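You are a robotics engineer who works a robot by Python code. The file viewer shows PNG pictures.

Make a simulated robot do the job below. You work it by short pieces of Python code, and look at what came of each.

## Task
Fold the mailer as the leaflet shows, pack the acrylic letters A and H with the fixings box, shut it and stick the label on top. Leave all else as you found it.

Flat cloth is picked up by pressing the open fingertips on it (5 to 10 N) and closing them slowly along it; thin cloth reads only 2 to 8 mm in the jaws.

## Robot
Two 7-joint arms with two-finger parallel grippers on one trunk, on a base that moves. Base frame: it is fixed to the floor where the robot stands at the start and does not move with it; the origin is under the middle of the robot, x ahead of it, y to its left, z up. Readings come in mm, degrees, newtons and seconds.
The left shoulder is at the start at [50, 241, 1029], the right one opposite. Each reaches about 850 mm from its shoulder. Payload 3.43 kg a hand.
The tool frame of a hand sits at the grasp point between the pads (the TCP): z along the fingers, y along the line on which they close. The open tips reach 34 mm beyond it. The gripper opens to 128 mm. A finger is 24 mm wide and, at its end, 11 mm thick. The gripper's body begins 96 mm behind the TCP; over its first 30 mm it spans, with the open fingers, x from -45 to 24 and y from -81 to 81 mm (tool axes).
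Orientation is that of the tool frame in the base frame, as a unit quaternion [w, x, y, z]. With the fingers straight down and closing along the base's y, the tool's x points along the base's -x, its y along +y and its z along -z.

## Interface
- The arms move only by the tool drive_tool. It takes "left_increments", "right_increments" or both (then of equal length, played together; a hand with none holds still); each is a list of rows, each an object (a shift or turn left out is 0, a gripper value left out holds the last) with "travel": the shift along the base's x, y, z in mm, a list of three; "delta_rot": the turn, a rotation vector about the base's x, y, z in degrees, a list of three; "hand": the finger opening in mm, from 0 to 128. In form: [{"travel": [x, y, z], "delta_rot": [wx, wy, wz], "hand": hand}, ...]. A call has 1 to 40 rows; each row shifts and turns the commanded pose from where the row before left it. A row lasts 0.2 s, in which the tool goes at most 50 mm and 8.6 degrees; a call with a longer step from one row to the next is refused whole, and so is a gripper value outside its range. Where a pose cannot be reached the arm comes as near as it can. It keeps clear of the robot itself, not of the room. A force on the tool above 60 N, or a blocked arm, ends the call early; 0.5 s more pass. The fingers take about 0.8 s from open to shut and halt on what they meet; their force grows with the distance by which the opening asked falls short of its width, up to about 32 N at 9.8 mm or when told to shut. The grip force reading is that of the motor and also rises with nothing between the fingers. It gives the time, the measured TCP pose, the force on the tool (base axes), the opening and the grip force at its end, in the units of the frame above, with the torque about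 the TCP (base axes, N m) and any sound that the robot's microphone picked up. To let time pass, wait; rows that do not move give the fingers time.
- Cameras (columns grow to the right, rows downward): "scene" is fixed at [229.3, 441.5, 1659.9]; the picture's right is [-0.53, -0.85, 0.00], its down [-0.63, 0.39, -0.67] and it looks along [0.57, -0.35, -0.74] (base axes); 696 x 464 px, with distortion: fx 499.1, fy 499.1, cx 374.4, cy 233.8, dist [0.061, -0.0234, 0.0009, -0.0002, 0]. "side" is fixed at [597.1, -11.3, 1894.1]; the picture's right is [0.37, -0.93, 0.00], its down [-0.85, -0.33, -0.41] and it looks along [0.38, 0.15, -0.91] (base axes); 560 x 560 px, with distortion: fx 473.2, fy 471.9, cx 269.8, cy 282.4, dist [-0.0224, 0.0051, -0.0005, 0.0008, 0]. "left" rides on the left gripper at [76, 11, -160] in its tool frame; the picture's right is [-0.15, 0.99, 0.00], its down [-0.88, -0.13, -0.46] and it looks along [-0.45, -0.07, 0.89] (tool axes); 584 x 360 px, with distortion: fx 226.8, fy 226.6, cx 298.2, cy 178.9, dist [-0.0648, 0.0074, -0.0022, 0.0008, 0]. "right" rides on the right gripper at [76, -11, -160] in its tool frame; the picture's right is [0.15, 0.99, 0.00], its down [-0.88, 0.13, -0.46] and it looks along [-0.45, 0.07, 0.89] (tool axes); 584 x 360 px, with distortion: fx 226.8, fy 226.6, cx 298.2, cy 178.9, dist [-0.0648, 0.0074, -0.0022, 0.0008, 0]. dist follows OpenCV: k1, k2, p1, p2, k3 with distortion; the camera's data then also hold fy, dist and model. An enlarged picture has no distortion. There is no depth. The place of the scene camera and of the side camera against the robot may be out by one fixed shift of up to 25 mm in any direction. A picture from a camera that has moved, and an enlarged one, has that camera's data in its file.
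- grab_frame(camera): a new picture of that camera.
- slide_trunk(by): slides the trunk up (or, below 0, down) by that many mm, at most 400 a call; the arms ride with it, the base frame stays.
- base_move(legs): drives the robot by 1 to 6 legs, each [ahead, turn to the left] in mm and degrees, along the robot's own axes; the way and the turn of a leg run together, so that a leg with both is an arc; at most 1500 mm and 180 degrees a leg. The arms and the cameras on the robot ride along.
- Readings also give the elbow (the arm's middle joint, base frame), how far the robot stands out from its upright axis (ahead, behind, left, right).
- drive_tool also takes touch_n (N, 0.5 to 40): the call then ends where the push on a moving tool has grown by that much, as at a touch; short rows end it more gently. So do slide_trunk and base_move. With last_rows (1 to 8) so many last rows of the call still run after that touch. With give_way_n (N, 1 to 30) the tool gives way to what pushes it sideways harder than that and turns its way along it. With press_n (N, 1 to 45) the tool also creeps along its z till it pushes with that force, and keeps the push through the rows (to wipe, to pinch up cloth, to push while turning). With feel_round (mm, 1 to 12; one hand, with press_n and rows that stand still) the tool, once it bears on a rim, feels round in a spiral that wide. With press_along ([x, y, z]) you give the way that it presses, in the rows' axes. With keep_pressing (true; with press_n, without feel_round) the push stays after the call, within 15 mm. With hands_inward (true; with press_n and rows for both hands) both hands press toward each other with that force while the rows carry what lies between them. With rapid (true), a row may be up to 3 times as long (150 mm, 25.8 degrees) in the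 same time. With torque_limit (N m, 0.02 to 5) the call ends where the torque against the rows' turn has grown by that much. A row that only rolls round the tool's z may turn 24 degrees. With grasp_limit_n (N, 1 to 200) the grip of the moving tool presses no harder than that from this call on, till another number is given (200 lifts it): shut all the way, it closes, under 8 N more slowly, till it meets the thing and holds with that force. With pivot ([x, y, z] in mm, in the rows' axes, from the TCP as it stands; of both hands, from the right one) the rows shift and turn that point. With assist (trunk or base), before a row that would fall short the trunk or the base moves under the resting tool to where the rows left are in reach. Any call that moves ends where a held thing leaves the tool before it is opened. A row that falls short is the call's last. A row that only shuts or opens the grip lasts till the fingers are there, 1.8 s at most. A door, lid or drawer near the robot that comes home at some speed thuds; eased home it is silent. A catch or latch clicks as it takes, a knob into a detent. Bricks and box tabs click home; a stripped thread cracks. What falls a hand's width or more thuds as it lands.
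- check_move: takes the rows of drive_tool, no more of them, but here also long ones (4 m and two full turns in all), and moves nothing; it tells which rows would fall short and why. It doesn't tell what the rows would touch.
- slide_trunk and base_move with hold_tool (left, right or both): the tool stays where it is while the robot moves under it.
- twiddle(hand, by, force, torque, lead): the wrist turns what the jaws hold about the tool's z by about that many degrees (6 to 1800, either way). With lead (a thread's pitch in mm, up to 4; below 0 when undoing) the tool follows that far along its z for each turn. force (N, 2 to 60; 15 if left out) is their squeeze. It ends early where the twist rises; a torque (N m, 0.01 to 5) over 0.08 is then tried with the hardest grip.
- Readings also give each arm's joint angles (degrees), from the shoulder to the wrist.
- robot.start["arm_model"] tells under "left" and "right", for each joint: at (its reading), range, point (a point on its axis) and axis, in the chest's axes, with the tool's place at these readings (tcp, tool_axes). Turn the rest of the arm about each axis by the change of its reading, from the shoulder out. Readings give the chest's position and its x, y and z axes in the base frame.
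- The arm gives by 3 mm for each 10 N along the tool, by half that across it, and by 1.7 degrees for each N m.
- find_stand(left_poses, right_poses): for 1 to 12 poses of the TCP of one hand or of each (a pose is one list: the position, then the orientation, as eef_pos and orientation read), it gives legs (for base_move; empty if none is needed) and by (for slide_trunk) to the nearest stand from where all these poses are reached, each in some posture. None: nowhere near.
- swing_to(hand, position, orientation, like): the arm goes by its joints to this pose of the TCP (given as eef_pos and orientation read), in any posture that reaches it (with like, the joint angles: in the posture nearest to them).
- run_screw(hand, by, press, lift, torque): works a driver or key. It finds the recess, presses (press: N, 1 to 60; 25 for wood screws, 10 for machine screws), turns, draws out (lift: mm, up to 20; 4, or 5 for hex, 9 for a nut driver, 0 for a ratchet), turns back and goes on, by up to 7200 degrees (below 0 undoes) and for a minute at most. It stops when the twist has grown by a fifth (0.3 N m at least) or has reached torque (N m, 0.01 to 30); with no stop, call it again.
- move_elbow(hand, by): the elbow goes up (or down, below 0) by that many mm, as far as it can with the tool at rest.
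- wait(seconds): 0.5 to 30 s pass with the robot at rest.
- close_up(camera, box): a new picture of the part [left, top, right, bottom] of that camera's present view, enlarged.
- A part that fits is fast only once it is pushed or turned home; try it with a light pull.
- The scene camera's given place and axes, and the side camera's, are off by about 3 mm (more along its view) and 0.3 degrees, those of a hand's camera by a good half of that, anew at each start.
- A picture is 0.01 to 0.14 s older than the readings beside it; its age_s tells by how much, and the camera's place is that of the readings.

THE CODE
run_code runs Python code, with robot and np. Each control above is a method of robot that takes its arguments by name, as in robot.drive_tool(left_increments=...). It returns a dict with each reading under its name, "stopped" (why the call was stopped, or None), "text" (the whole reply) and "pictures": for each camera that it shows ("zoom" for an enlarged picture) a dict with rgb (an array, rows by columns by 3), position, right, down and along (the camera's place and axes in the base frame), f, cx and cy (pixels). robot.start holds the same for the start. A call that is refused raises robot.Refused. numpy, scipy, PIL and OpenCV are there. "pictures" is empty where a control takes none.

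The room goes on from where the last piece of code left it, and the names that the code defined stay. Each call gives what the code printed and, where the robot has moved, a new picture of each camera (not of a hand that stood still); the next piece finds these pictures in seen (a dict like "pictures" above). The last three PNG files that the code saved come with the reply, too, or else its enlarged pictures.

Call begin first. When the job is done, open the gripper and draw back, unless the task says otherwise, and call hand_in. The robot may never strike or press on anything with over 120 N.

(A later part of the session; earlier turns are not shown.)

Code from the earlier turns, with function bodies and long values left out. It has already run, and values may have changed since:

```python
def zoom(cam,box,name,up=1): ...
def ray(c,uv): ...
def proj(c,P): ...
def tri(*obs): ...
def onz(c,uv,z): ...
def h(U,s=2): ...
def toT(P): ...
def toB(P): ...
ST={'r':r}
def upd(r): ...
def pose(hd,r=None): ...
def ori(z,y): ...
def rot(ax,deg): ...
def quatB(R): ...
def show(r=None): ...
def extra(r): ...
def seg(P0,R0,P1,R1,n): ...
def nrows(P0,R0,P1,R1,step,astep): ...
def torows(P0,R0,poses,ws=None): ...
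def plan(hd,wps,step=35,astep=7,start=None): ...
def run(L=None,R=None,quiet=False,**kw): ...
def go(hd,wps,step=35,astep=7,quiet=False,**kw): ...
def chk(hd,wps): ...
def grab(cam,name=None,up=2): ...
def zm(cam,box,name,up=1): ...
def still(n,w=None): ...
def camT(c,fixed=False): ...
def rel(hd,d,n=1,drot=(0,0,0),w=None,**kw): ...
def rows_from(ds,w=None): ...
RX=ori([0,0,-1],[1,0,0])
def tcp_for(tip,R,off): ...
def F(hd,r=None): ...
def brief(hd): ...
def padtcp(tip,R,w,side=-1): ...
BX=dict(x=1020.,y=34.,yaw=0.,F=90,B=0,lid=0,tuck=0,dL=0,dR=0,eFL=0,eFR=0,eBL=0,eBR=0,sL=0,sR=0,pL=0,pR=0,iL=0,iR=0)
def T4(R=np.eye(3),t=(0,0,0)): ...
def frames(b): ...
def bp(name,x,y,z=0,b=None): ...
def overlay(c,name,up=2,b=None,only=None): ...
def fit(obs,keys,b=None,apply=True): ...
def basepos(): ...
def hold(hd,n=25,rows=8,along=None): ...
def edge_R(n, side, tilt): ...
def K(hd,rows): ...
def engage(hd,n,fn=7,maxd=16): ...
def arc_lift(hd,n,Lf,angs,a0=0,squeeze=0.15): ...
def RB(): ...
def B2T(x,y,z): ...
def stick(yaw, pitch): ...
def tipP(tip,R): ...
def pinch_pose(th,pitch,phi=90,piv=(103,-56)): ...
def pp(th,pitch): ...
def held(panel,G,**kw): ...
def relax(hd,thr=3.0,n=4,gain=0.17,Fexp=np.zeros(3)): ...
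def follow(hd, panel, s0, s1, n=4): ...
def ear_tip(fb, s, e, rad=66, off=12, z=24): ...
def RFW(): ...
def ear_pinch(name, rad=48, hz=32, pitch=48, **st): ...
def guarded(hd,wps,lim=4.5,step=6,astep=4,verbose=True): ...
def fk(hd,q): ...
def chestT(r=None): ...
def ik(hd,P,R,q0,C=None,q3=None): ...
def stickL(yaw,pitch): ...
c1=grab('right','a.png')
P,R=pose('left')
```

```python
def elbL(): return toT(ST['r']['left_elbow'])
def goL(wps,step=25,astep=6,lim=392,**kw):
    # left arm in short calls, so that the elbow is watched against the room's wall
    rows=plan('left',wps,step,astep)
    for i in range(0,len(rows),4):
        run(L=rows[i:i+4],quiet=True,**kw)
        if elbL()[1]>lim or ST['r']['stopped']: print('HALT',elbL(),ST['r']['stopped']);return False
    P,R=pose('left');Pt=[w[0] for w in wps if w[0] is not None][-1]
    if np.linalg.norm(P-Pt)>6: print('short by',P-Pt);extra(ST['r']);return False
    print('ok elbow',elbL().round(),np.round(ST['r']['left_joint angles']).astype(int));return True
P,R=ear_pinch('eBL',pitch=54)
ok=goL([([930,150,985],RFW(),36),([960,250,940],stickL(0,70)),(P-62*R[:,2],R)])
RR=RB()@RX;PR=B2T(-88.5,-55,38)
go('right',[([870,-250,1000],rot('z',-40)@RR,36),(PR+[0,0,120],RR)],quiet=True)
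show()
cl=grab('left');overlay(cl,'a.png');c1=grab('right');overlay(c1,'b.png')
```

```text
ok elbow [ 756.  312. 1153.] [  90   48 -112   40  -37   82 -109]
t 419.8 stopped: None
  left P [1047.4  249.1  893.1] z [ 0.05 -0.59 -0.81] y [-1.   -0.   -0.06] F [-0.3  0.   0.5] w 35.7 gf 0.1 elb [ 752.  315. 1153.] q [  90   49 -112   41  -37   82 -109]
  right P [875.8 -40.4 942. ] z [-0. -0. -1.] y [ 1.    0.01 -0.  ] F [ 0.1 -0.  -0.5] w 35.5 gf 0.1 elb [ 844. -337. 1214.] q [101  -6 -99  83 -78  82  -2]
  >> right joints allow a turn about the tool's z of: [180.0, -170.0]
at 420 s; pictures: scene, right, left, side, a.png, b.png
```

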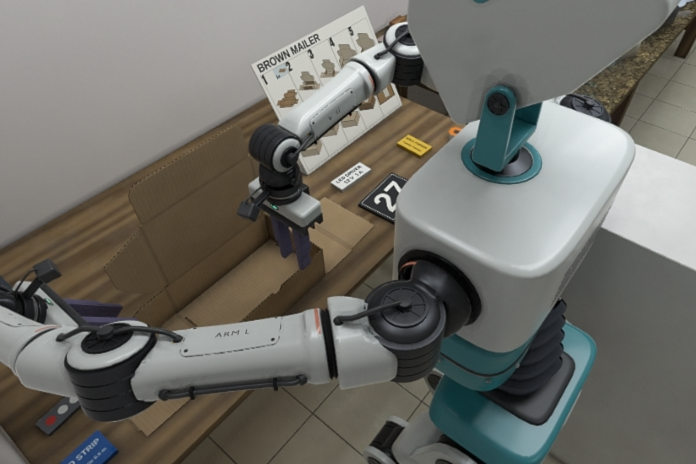

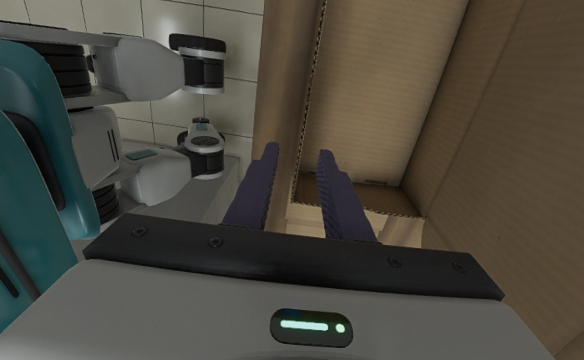

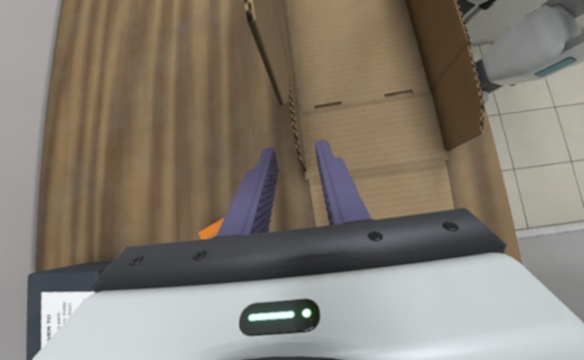

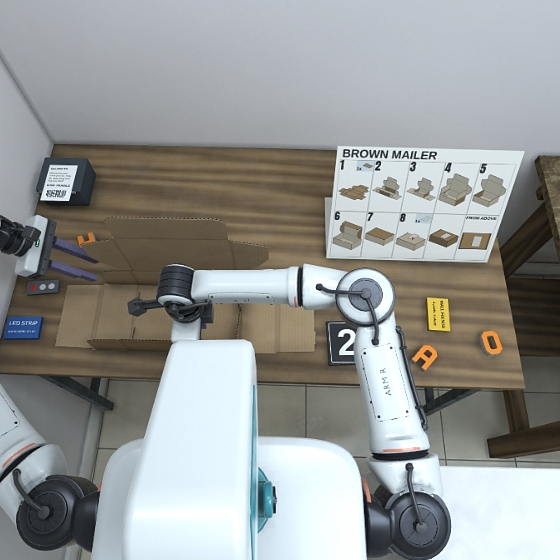

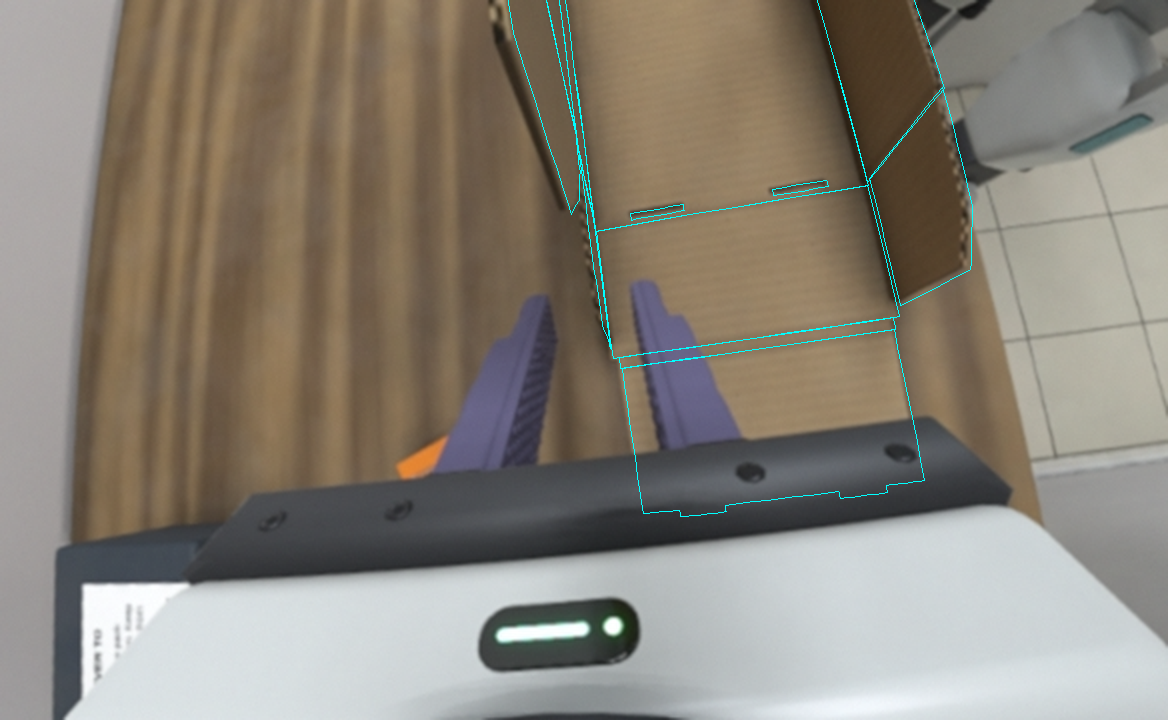

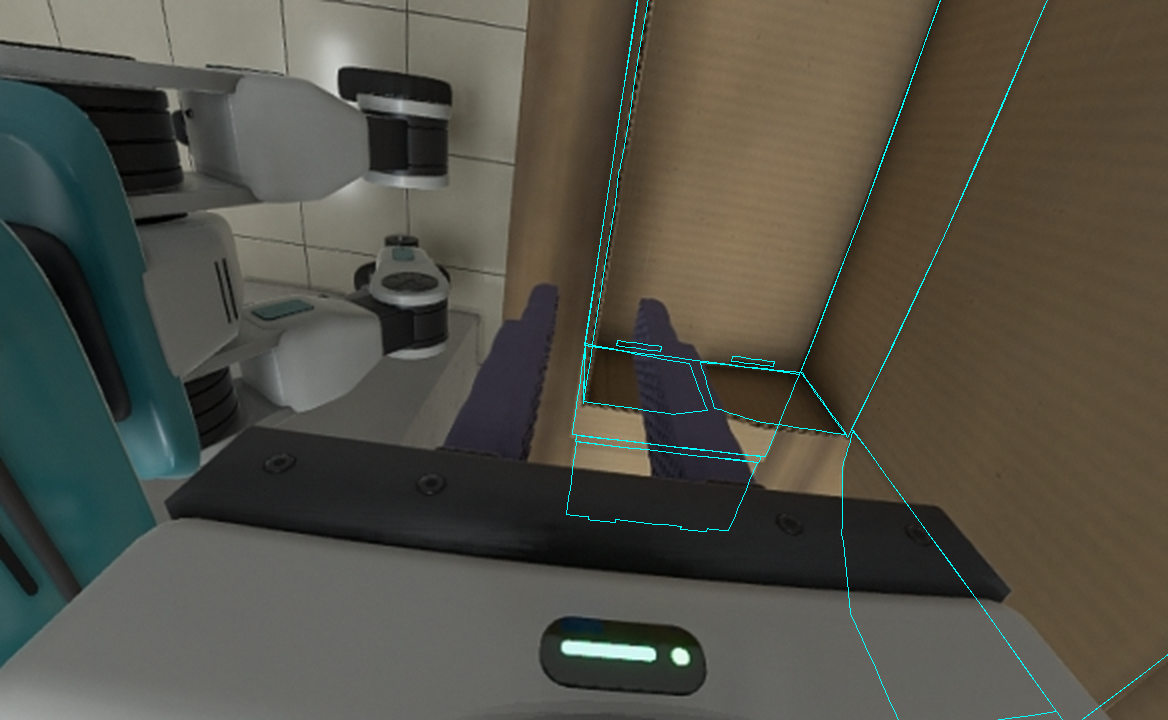

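```python
BX.update(B=92.5,F=91)
go('right',[(PR+[0,0,60],RR)],step=15,quiet=True)
go('right',[(PR,RR)],step=6,touch_n=4,quiet=True)
run(R=still(6,0),grasp_limit_n=200,quiet=True);brief('right')
P,R=ear_pinch('eBL',pitch=54)
go('left',[(P,R)],step=6,touch_n=2.5,quiet=True);brief('left')
run(L=still(6,0),grasp_limit_n=12,quiet=True);brief('left')
s0=dict(B=BX['B'],eBL=0)
for s1 in [dict(B=87,eBL=0),dict(B=87,eBL=14),dict(B=87,eBL=28),dict(B=87,eBL=42),dict(B=87,eBL=55)]:
    follow('left','eBL',s0,s1);relax('left',2.5);s0=s1;print(elbL())
    if np.linalg.norm(F('left'))>6 or ST['r']['stopped'] or elbL()[1]>380: break
show()
cl=grab('left');overlay(cl,'a.png',b=dict(BX,**s0))
```

```text
right [876.8 -38.5 818.5] F [ 0.5 -0.4 -0.1] T [-0.0, -0.03, -0.02] w 3.0 
left [1046.9  218.1  842.2] F [-1.1  0.3  0.3] T [-0.01, -0.04, -0.02] w 35.7 
left [1047.1  217.6  842.6] F [-0.2  1.2  0.4] T [-0.17, 0.2, 0.02] w 2.4 
{'B': 87, 'eBL': 0} left [1052.9  218.6  842.7] F [-1.2  0.2  2.2] T [-0.07, 0.06, -0.1] w 2.4 
left [1052.9  218.6  842.7] F [-0.7  0.5  2.2] T [-0.08, 0.03, -0.05] w 2.4 
[ 785.7  276.6 1117.1]
{'B': 87, 'eBL': 14} left [1036.3  215.6  842.4] F [0.5 0.9 1.5] T [0.15, -0.05, -0.05] w 2.4 
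left [1036.3  215.6  842.4] F [0.5 0.9 1.5] T [0.15, -0.05, -0.05] w 2.4 
[ 734.2  329.6 1148.6]
{'B': 87, 'eBL': 28} left [1021.7  209.2  843. ] F [-1.9  1.8  2.9] T [0.03, -0.0, -0.11] w 2.4 
left [1021.7  209.2  842.9] F [-0.1  0.   1.9] T [0.01, -0.05, -0.09] w 2.4 
[ 696.1  359.1 1165.9]
{'B': 87, 'eBL': 42} left [1007.3  197.9  843.8] F [-0.6  1.2 -0.1] T [0.05, -0.04, -0.04] w 2.4 
left [1007.3  197.9  843.8] F [-0.6  1.2 -0.1] T [0.05, -0.04, -0.04] w 2.4 
[ 664.7  374.7 1171. ]
{'B': 87, 'eBL': 55} left [997.4 185.5 844.8] F [-0.8  1.3 -0.2] T [0.05, 0.0, -0.02] w 2.4 
left [997.4 185.5 844.8] F [-0.8  1.3 -0.2] T [0.05, 0.0, -0.02] w 2.4 
[ 653.2  383.  1176.7]
t 444.1 stopped: None
  left P [997.4 185.5 844.8] z [ 0.44 -0.33 -0.83] y [-0.56 -0.83  0.03] F [-0.8  1.3 -0.2] w 2.4 gf 13.9 elb [ 653.  383. 1177.] q [ 107   70 -132  103  -83   30   -9]
  right P [877.  -38.6 818.5] z [ 0.01  0.01 -1.  ] y [ 1.   -0.    0.01] F [ 1. -1.  0.] w 3.0 gf 31.5 elb [ 849. -321. 1149.] q [  90   -8 -108   80  -87   72   -1]
  >> left joints allow a turn about the tool's z of: [160.0, -180.0]
at 444 s; pictures: scene, right, left, side, a.png
```

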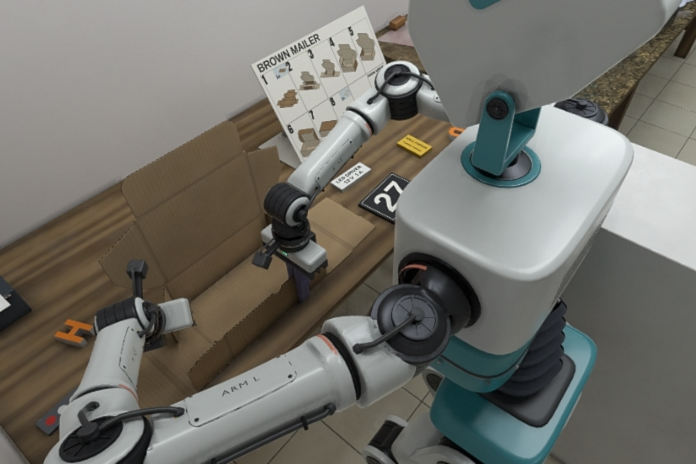

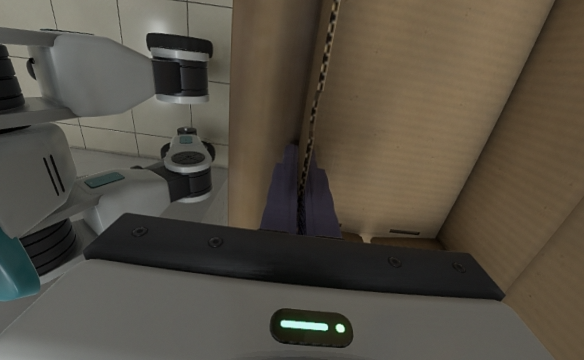

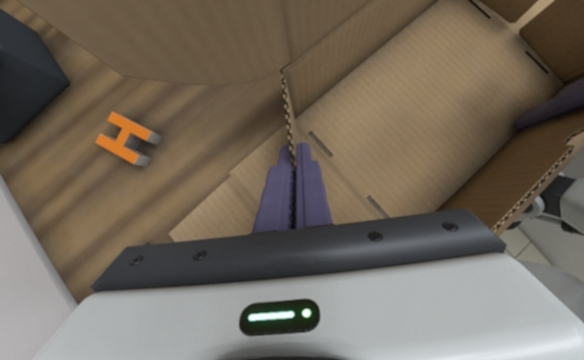

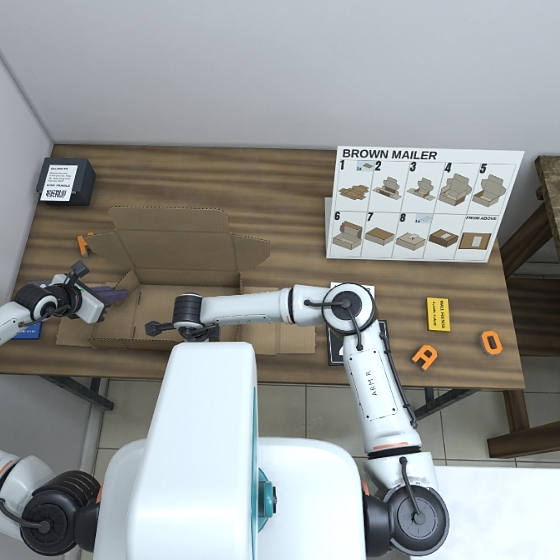

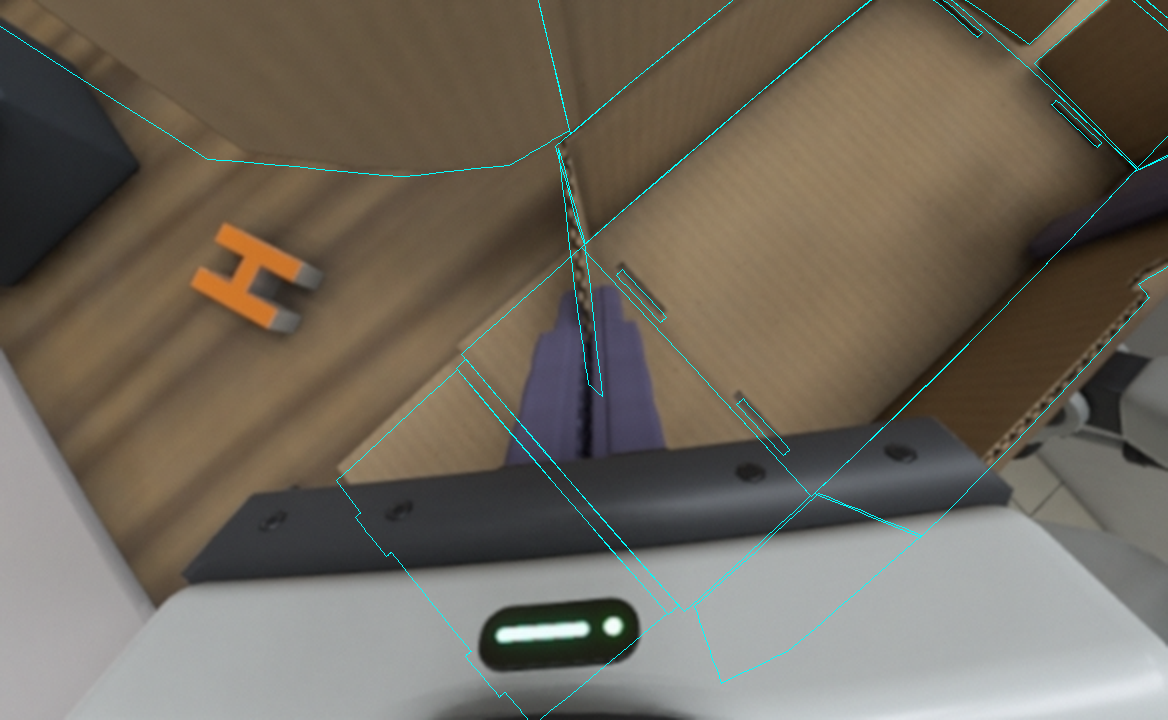

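```python
follow('left','eBL',s0,dict(B=89,eBL=33),n=6)
run(L=still(4,40),grasp_limit_n=200,quiet=True)
P,R=pose('left');ok=goL([(P-66*R[:,2],R)],step=12)
R=stickL(12,54);P=tipP(ear_tip(1,1,14,62,13,16),R)
ok=ok and goL([(P-55*R[:,2],R,0)],step=15);run(L=still(3),quiet=True)
BX.update(B=92,eBL=33)
cl=grab('left');overlay(cl,'a.png')
if ok:
    go('left',[(P,R)],step=8,touch_n=3,quiet=True);brief('left')
    w=[]
    for e in [28,40,54,68,82,96,108,118,126]:
        R=stickL(np.interp(e,[14,60,126],[12,15,10]),54);w.append((tipP(ear_tip(1,1,e,60,12,16),R),R))
    ok=guarded('left',w);print(elbL())
cl=grab('left');overlay(cl,'b.png',b=dict(BX,eBL=126))
```

```text
{'B': 89, 'eBL': 33} left [1015.   204.6  843.4] F [-1.4  0.4  2.3] T [-0.0, -0.03, -0.07] w 2.4 
ok elbow [ 633.  391. 1168.] [ 100   75 -115   87  -55   54  -60]
ok elbow [ 725.  337. 1141.] [  87   55 -108   50  -40   74  -97]
left [1044.3  230.3  827.7] F [-0.2 -0.6  0.4] T [-0.02, 0.02, 0.02] w 0.0 
0 left [1030.9  225.9  824.1] F [ 0.2 -0.4 -0.1] T [0.03, 0.02, 0.01] w 0.0 
1 left [1015.1  220.4  825.6] F [-0.3  0.3  0.2] T [0.01, 0.03, -0.01] w 0.0 
2 left [1007.   213.7  826.2] F [ 0.8  0.4 -0.9] T [-0.0, -0.03, 0.01] w 0.0 
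3 left [994.9 201.4 825.8] F [1.6 1.1 0.1] T [0.02, 0.0, 0.05] w 0.0 
4 left [989.4 187.3 824.8] F [ 0.8  0.  -0.4] T [0.01, -0.04, 0.02] w 0.0 
5 left [987.3 171.8 825.7] F [-0.2  0.9  0.1] T [0.03, 0.01, -0.02] w 0.0 
6 left [985.5 160.4 825.5] F [-0.7  0.7  0.3] T [0.02, 0.02, -0.01] w 0.0 
7 left [988.2 151.2 825.4] F [ 0.6  1.4 -0.5] T [-0.03, -0.01, 0.05] w 0.0 
8 left [995.5 143.6 826.4] F [-0.5  4.1 -0.6] T [-0.29, 0.02, 0.18] w 0.0 
[ 708.2  349.3 1152.7]
at 465 s; pictures: scene, left, side, a.png, b.png
```

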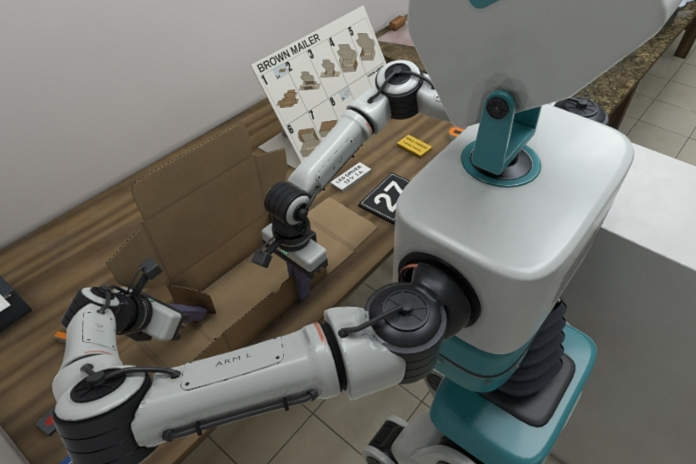

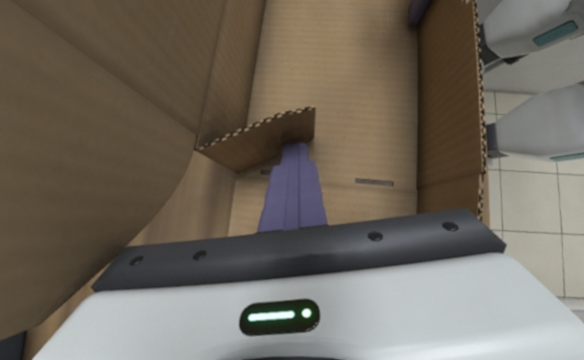

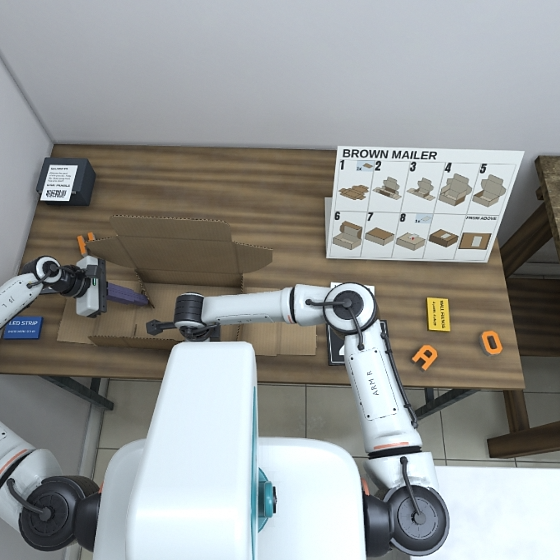

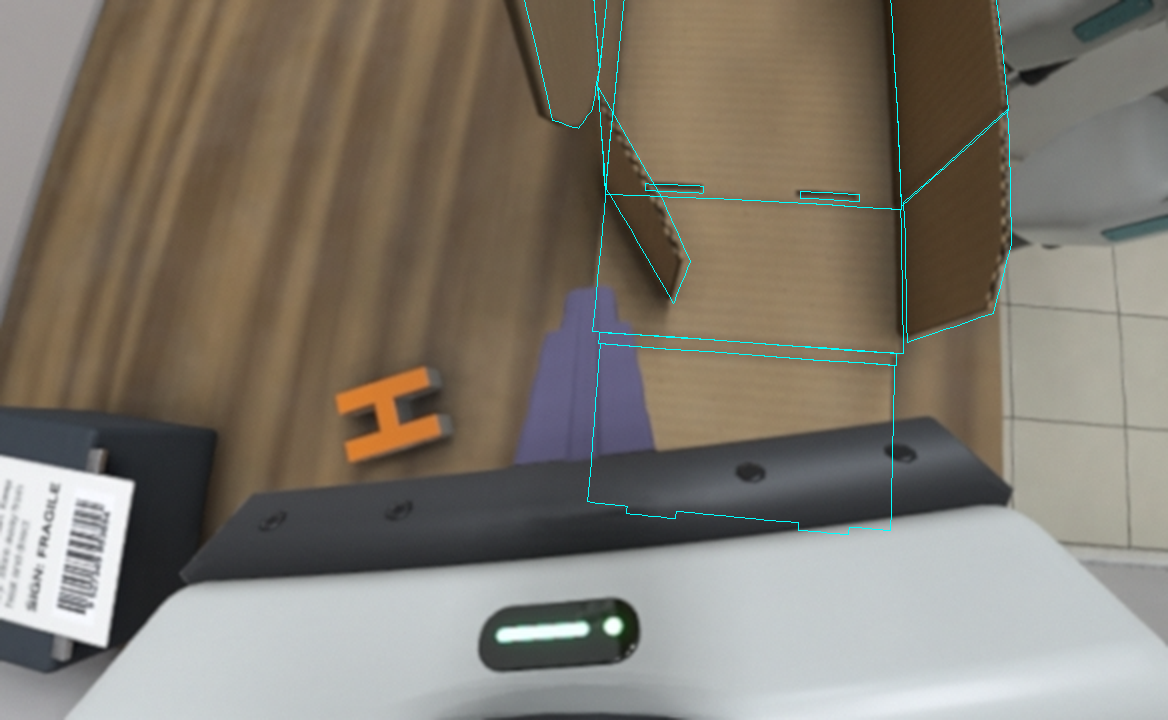

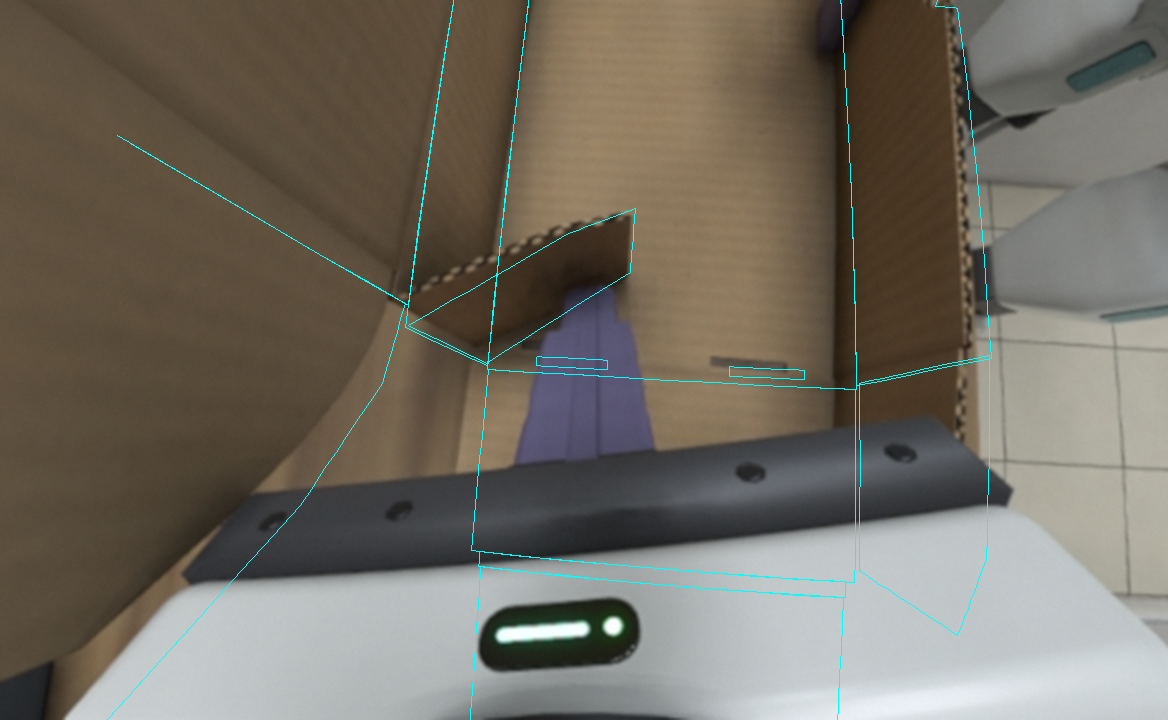

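```python
R=stickL(12,52)
go('left',[(tipP(ear_tip(1,1,e,60,12,16),R),R) for e in (112,100)],step=8,quiet=True);run(L=still(3),quiet=True);brief('left');brief('right')
R=stickL(22,46)
ok=goL([(tipP(ear_tip(1,1,100,60,12,17),R),R)],step=8,astep=3)
cl=grab('left');overlay(cl,'a.png',b=dict(BX,eBL=100))
ok=ok and guarded('left',[(tipP(ear_tip(1,1,e,60,12,17),R),R) for e in (110,118,126)],lim=3.5);print(elbL())
cl=grab('left');overlay(cl,'b.png',b=dict(BX,eBL=126))
```

```text
left [985.  167.1 825.6] F [ 0.1  1.4 -0.3] T [-0.01, 0.0, 0.03] w 0.0 
right [878.2 -39.1 820.1] F [ 0.6 -1.4  0.5] T [0.01, -0.05, -0.12] w 3.0 
ok elbow [ 663.  375. 1144.] [  87   69 -117   86  -36   43  -86]
0 left [981.2 160.6 824.4] F [-0.4  0.9  0. ] T [-0.0, 0.02, 0.0] w 0.0 
1 left [986.6 152.3 820.1] F [ 0.3  0.1 -0.3] T [0.02, 0.0, -0.03] w 0.0 
2 left [988.3 144.5 826.1] F [-0.2  1.3 -0.3] T [0.02, 0.03, 0.06] w 0.0 
[ 676.8  371.6 1143.3]
at 471 s; pictures: scene, left, side, a.png, b.png
```

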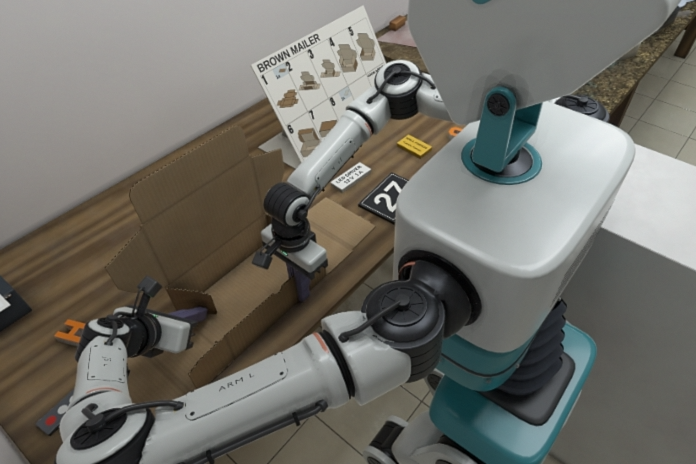

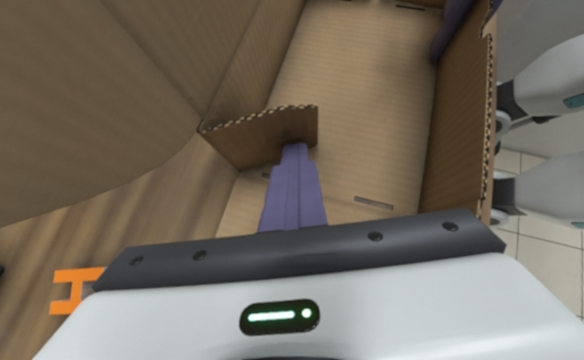

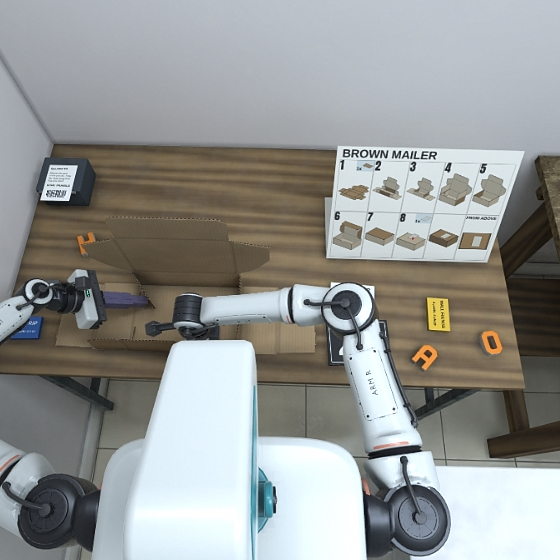

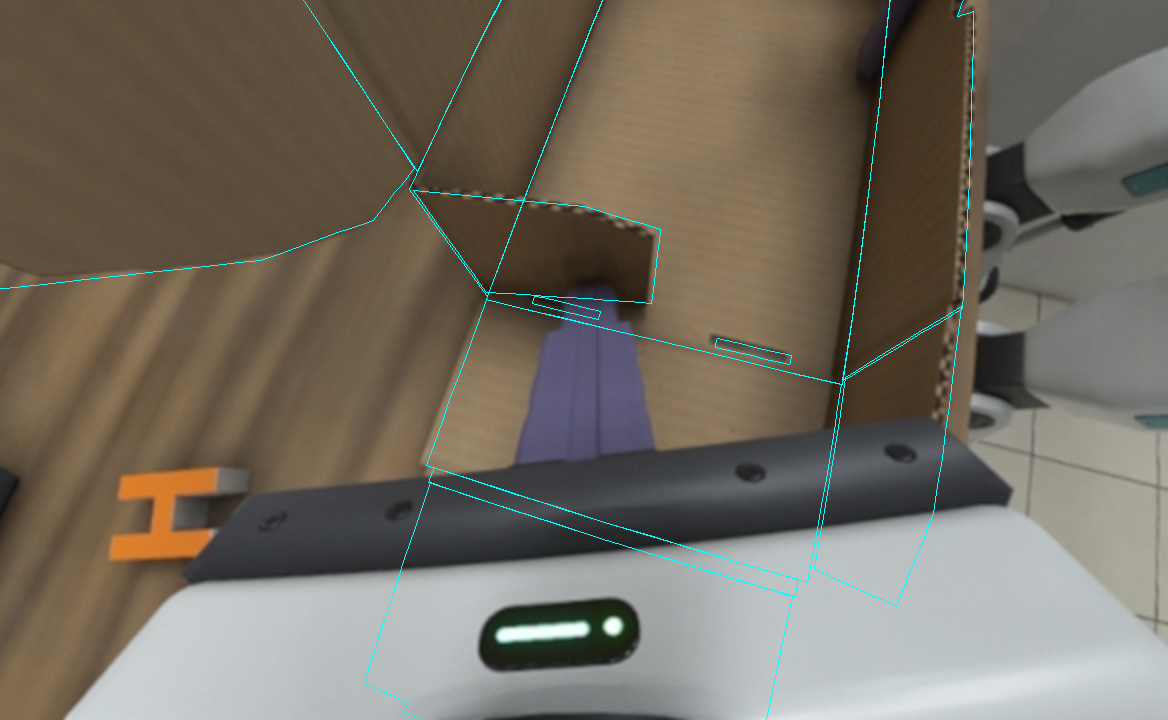

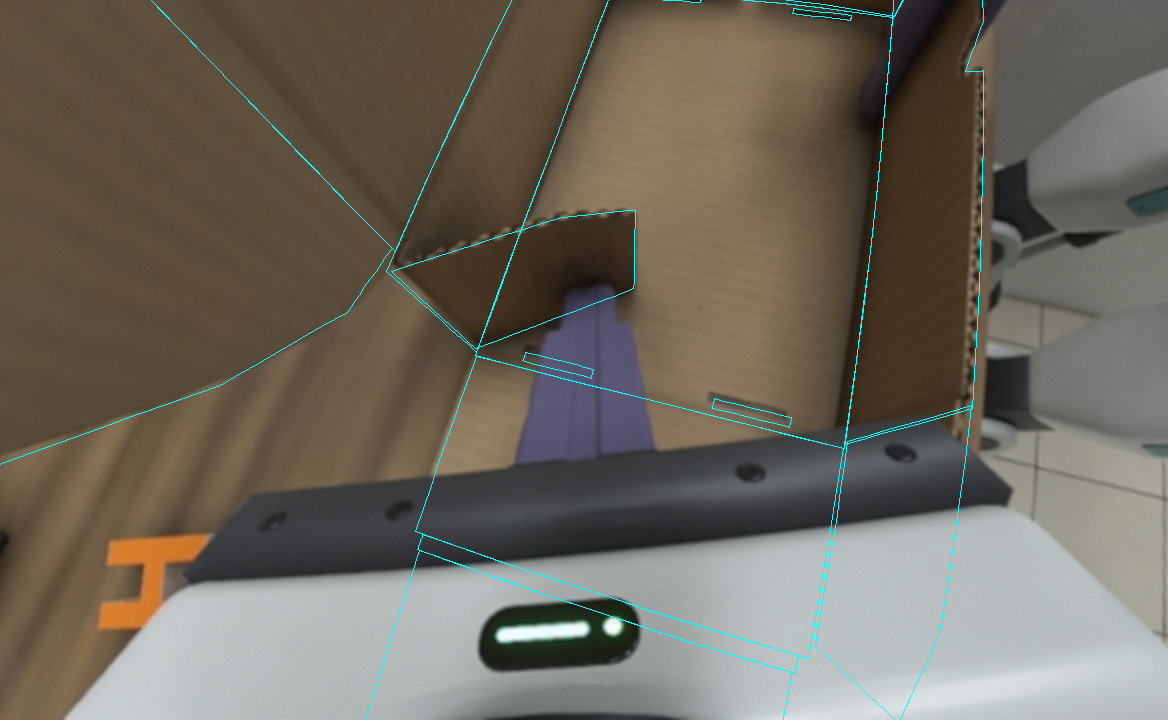

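```python
R=stickL(15,48)
ok=goL([(tipP(ear_tip(1,1,e,60,12,17),R),R) for e in (112,98,84,72)],step=8)
Rv=stickL(0,92)
ok=ok and goL([(tipP(B2T(5,175,60),stickL(5,65)),stickL(5,65)),(tipP(B2T(-35,185,110),stickL(0,85)),stickL(0,85)),(tipP(B2T(-110,190,110),Rv),Rv)],step=15)
ok=ok and goL([(tipP(ear_tip(-1,1,0,62,25,10),Rv),Rv)],step=12)
BX['eBL']=86
cl=grab('left');overlay(cl,'a.png')
if ok:
    w=[]
    for e in [0,8,16,26,38,50,62,74,86,98,108,117,124]:
        R=stickL(0,np.interp(e,[0,50,124],[92,85,66]));w.append((tipP(ear_tip(-1,1,e,62,12,11),R),R))
    ok=guarded('left',w,lim=4);print(elbL())
cl=grab('left');overlay(cl,'b.png',b=dict(BX,eFL=124))
```

```text
ok elbow [ 681.  368. 1137.] [  84   64 -113   74  -35   55  -94]
ok elbow [ 622.  389. 1196.] [ 122   75 -124  121  -86   84  -47]
ok elbow [ 644.  384. 1170.] [ 101   73 -123  119 -100   70  -43]
0 left [862.2 205.7 827.8] F [-0.2 -0.5 -0.2] T [0.02, -0.03, -0.03] w 0.0 
1 left [875.3 208.9 825.3] F [-1.5 -0.9  0. ] T [-0.04, -0.06, -0.01] w 0.0 
2 left [881.  210.2 829. ] F [-2.3  0.2 -0.9] T [0.03, 0.01, -0.04] w 0.0 
3 left [892.2 209.8 827.2] F [-1.7 -0.5 -0.1] T [0.03, 0.01, -0.04] w 0.0 
4 left [904.7 205.2 827. ] F [-0.3 -0.5 -0.6] T [-0.0, 0.02, -0.02] w 0.0 
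5 left [916.5 200.2 826.1] F [-0.8  0.5 -0.7] T [-0.0, -0.01, 0.0] w 0.0 
6 left [927.1 190.9 826.2] F [-0.8  0.6 -1.4] T [0.04, 0.03, 0.0] w 0.0 
7 left [932.9 184.3 826.2] F [-0.1  0.3 -0.3] T [-0.01, 0.04, 0.0] w 0.0 
8 left [937.2 170.9 824.3] F [-0.   1.4  0.3] T [0.01, -0.04, 0.0] w 0.0 
9 left [940.4 161.2 825.8] F [-1.1 -0.2  0.2] T [0.02, 0.0, -0.04] w 0.0 
10 left [939.2 151.8 829.1] F [ 0.1  0.8 -0.4] T [0.03, -0.0, -0.03] w 0.0 
11 left [936.9 143.  824. ] F [-0.3  0.7  0.5] T [0.02, 0.02, -0.02] w 0.0 
12 left [934.4 136.6 823.2] F [-0.6  1.7 -0.6] T [0.07, 0.01, -0.06] w 0.0 
[ 688.5  364.2 1150. ]
at 496 s; pictures: scene, left, side, a.png, b.png
```

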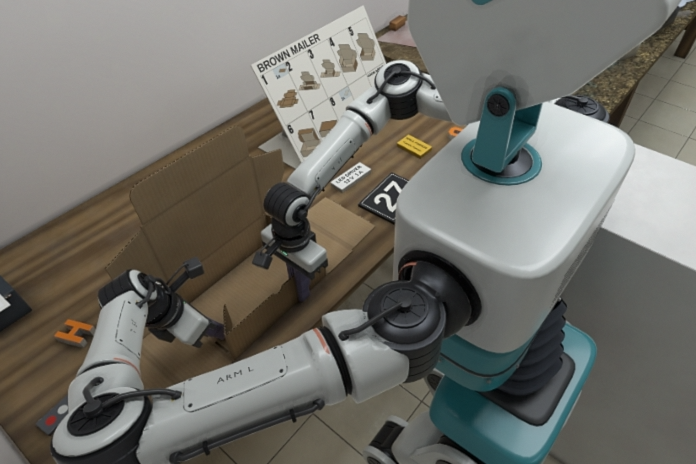

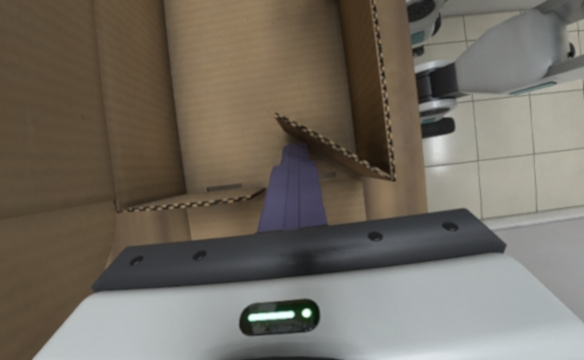

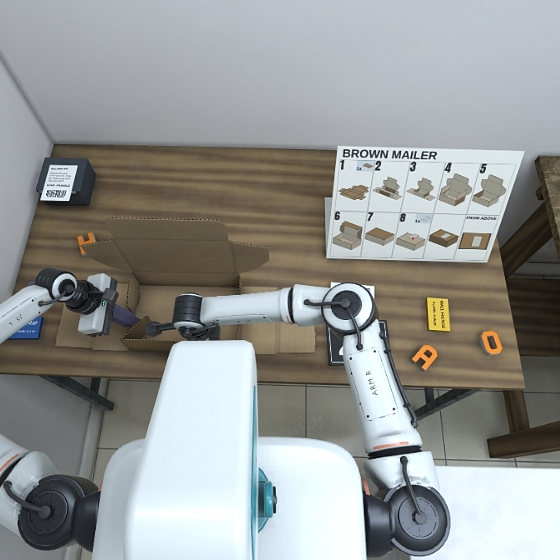

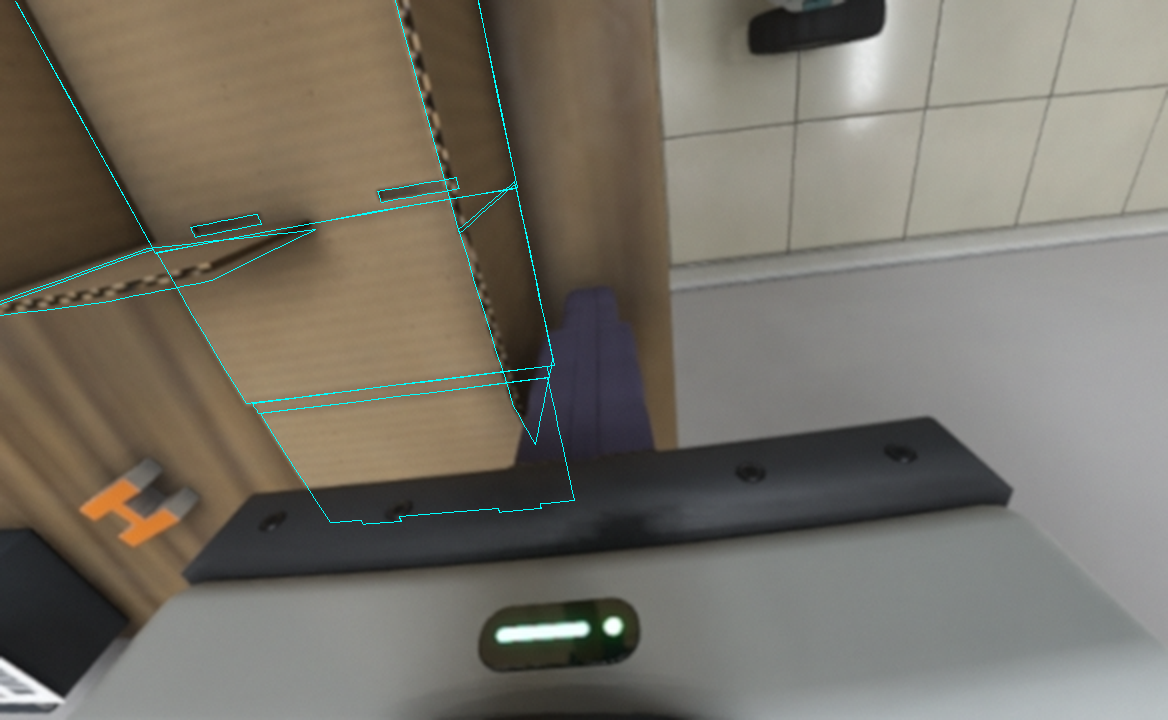

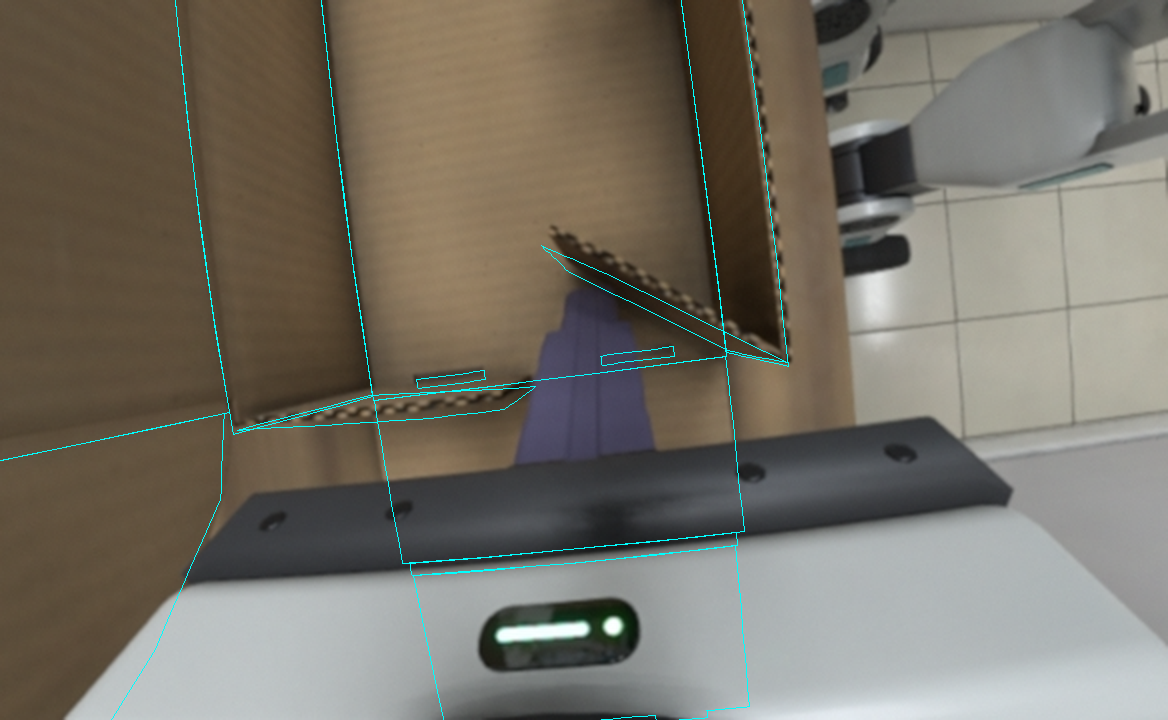

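```python
R=stickL(0,66)
ok=goL([(tipP(ear_tip(-1,1,e,58,12,12),R),R) for e in (112,98,84,70)],step=8)
ok=ok and goL([(tipP(B2T(-25,170,105),stickL(0,80)),stickL(0,80))],step=15)
run(R=still(4,36),quiet=True)
P,R=pose('right');go('right',[(P+[0,0,125],R),([900,-170,960],R)],step=25,quiet=True)
BX.update(eFL=86,eBL=89)
PL=B2T(-88.5,60,38)
ok=ok and goL([(PL+[0,0,115],RFW(),36)])
cl=grab('left');overlay(cl,'a.png');c1=grab('right');overlay(c1,'b.png')
cc=zm('scene',[80,110,400,440],'c.png',2);overlay(cc,'c.png')
```

```text
ok elbow [ 662.  378. 1147.] [  89   69 -110   93  -67   62  -77]
ok elbow [ 676.  372. 1186.] [ 102   67 -106   99  -77   78  -60]
ok elbow [ 728.  331. 1210.] [ 106   54 -107  120  -84   82  -26]
at 507 s; pictures: scene, right, left, side, a.png, b.png, c.png
```

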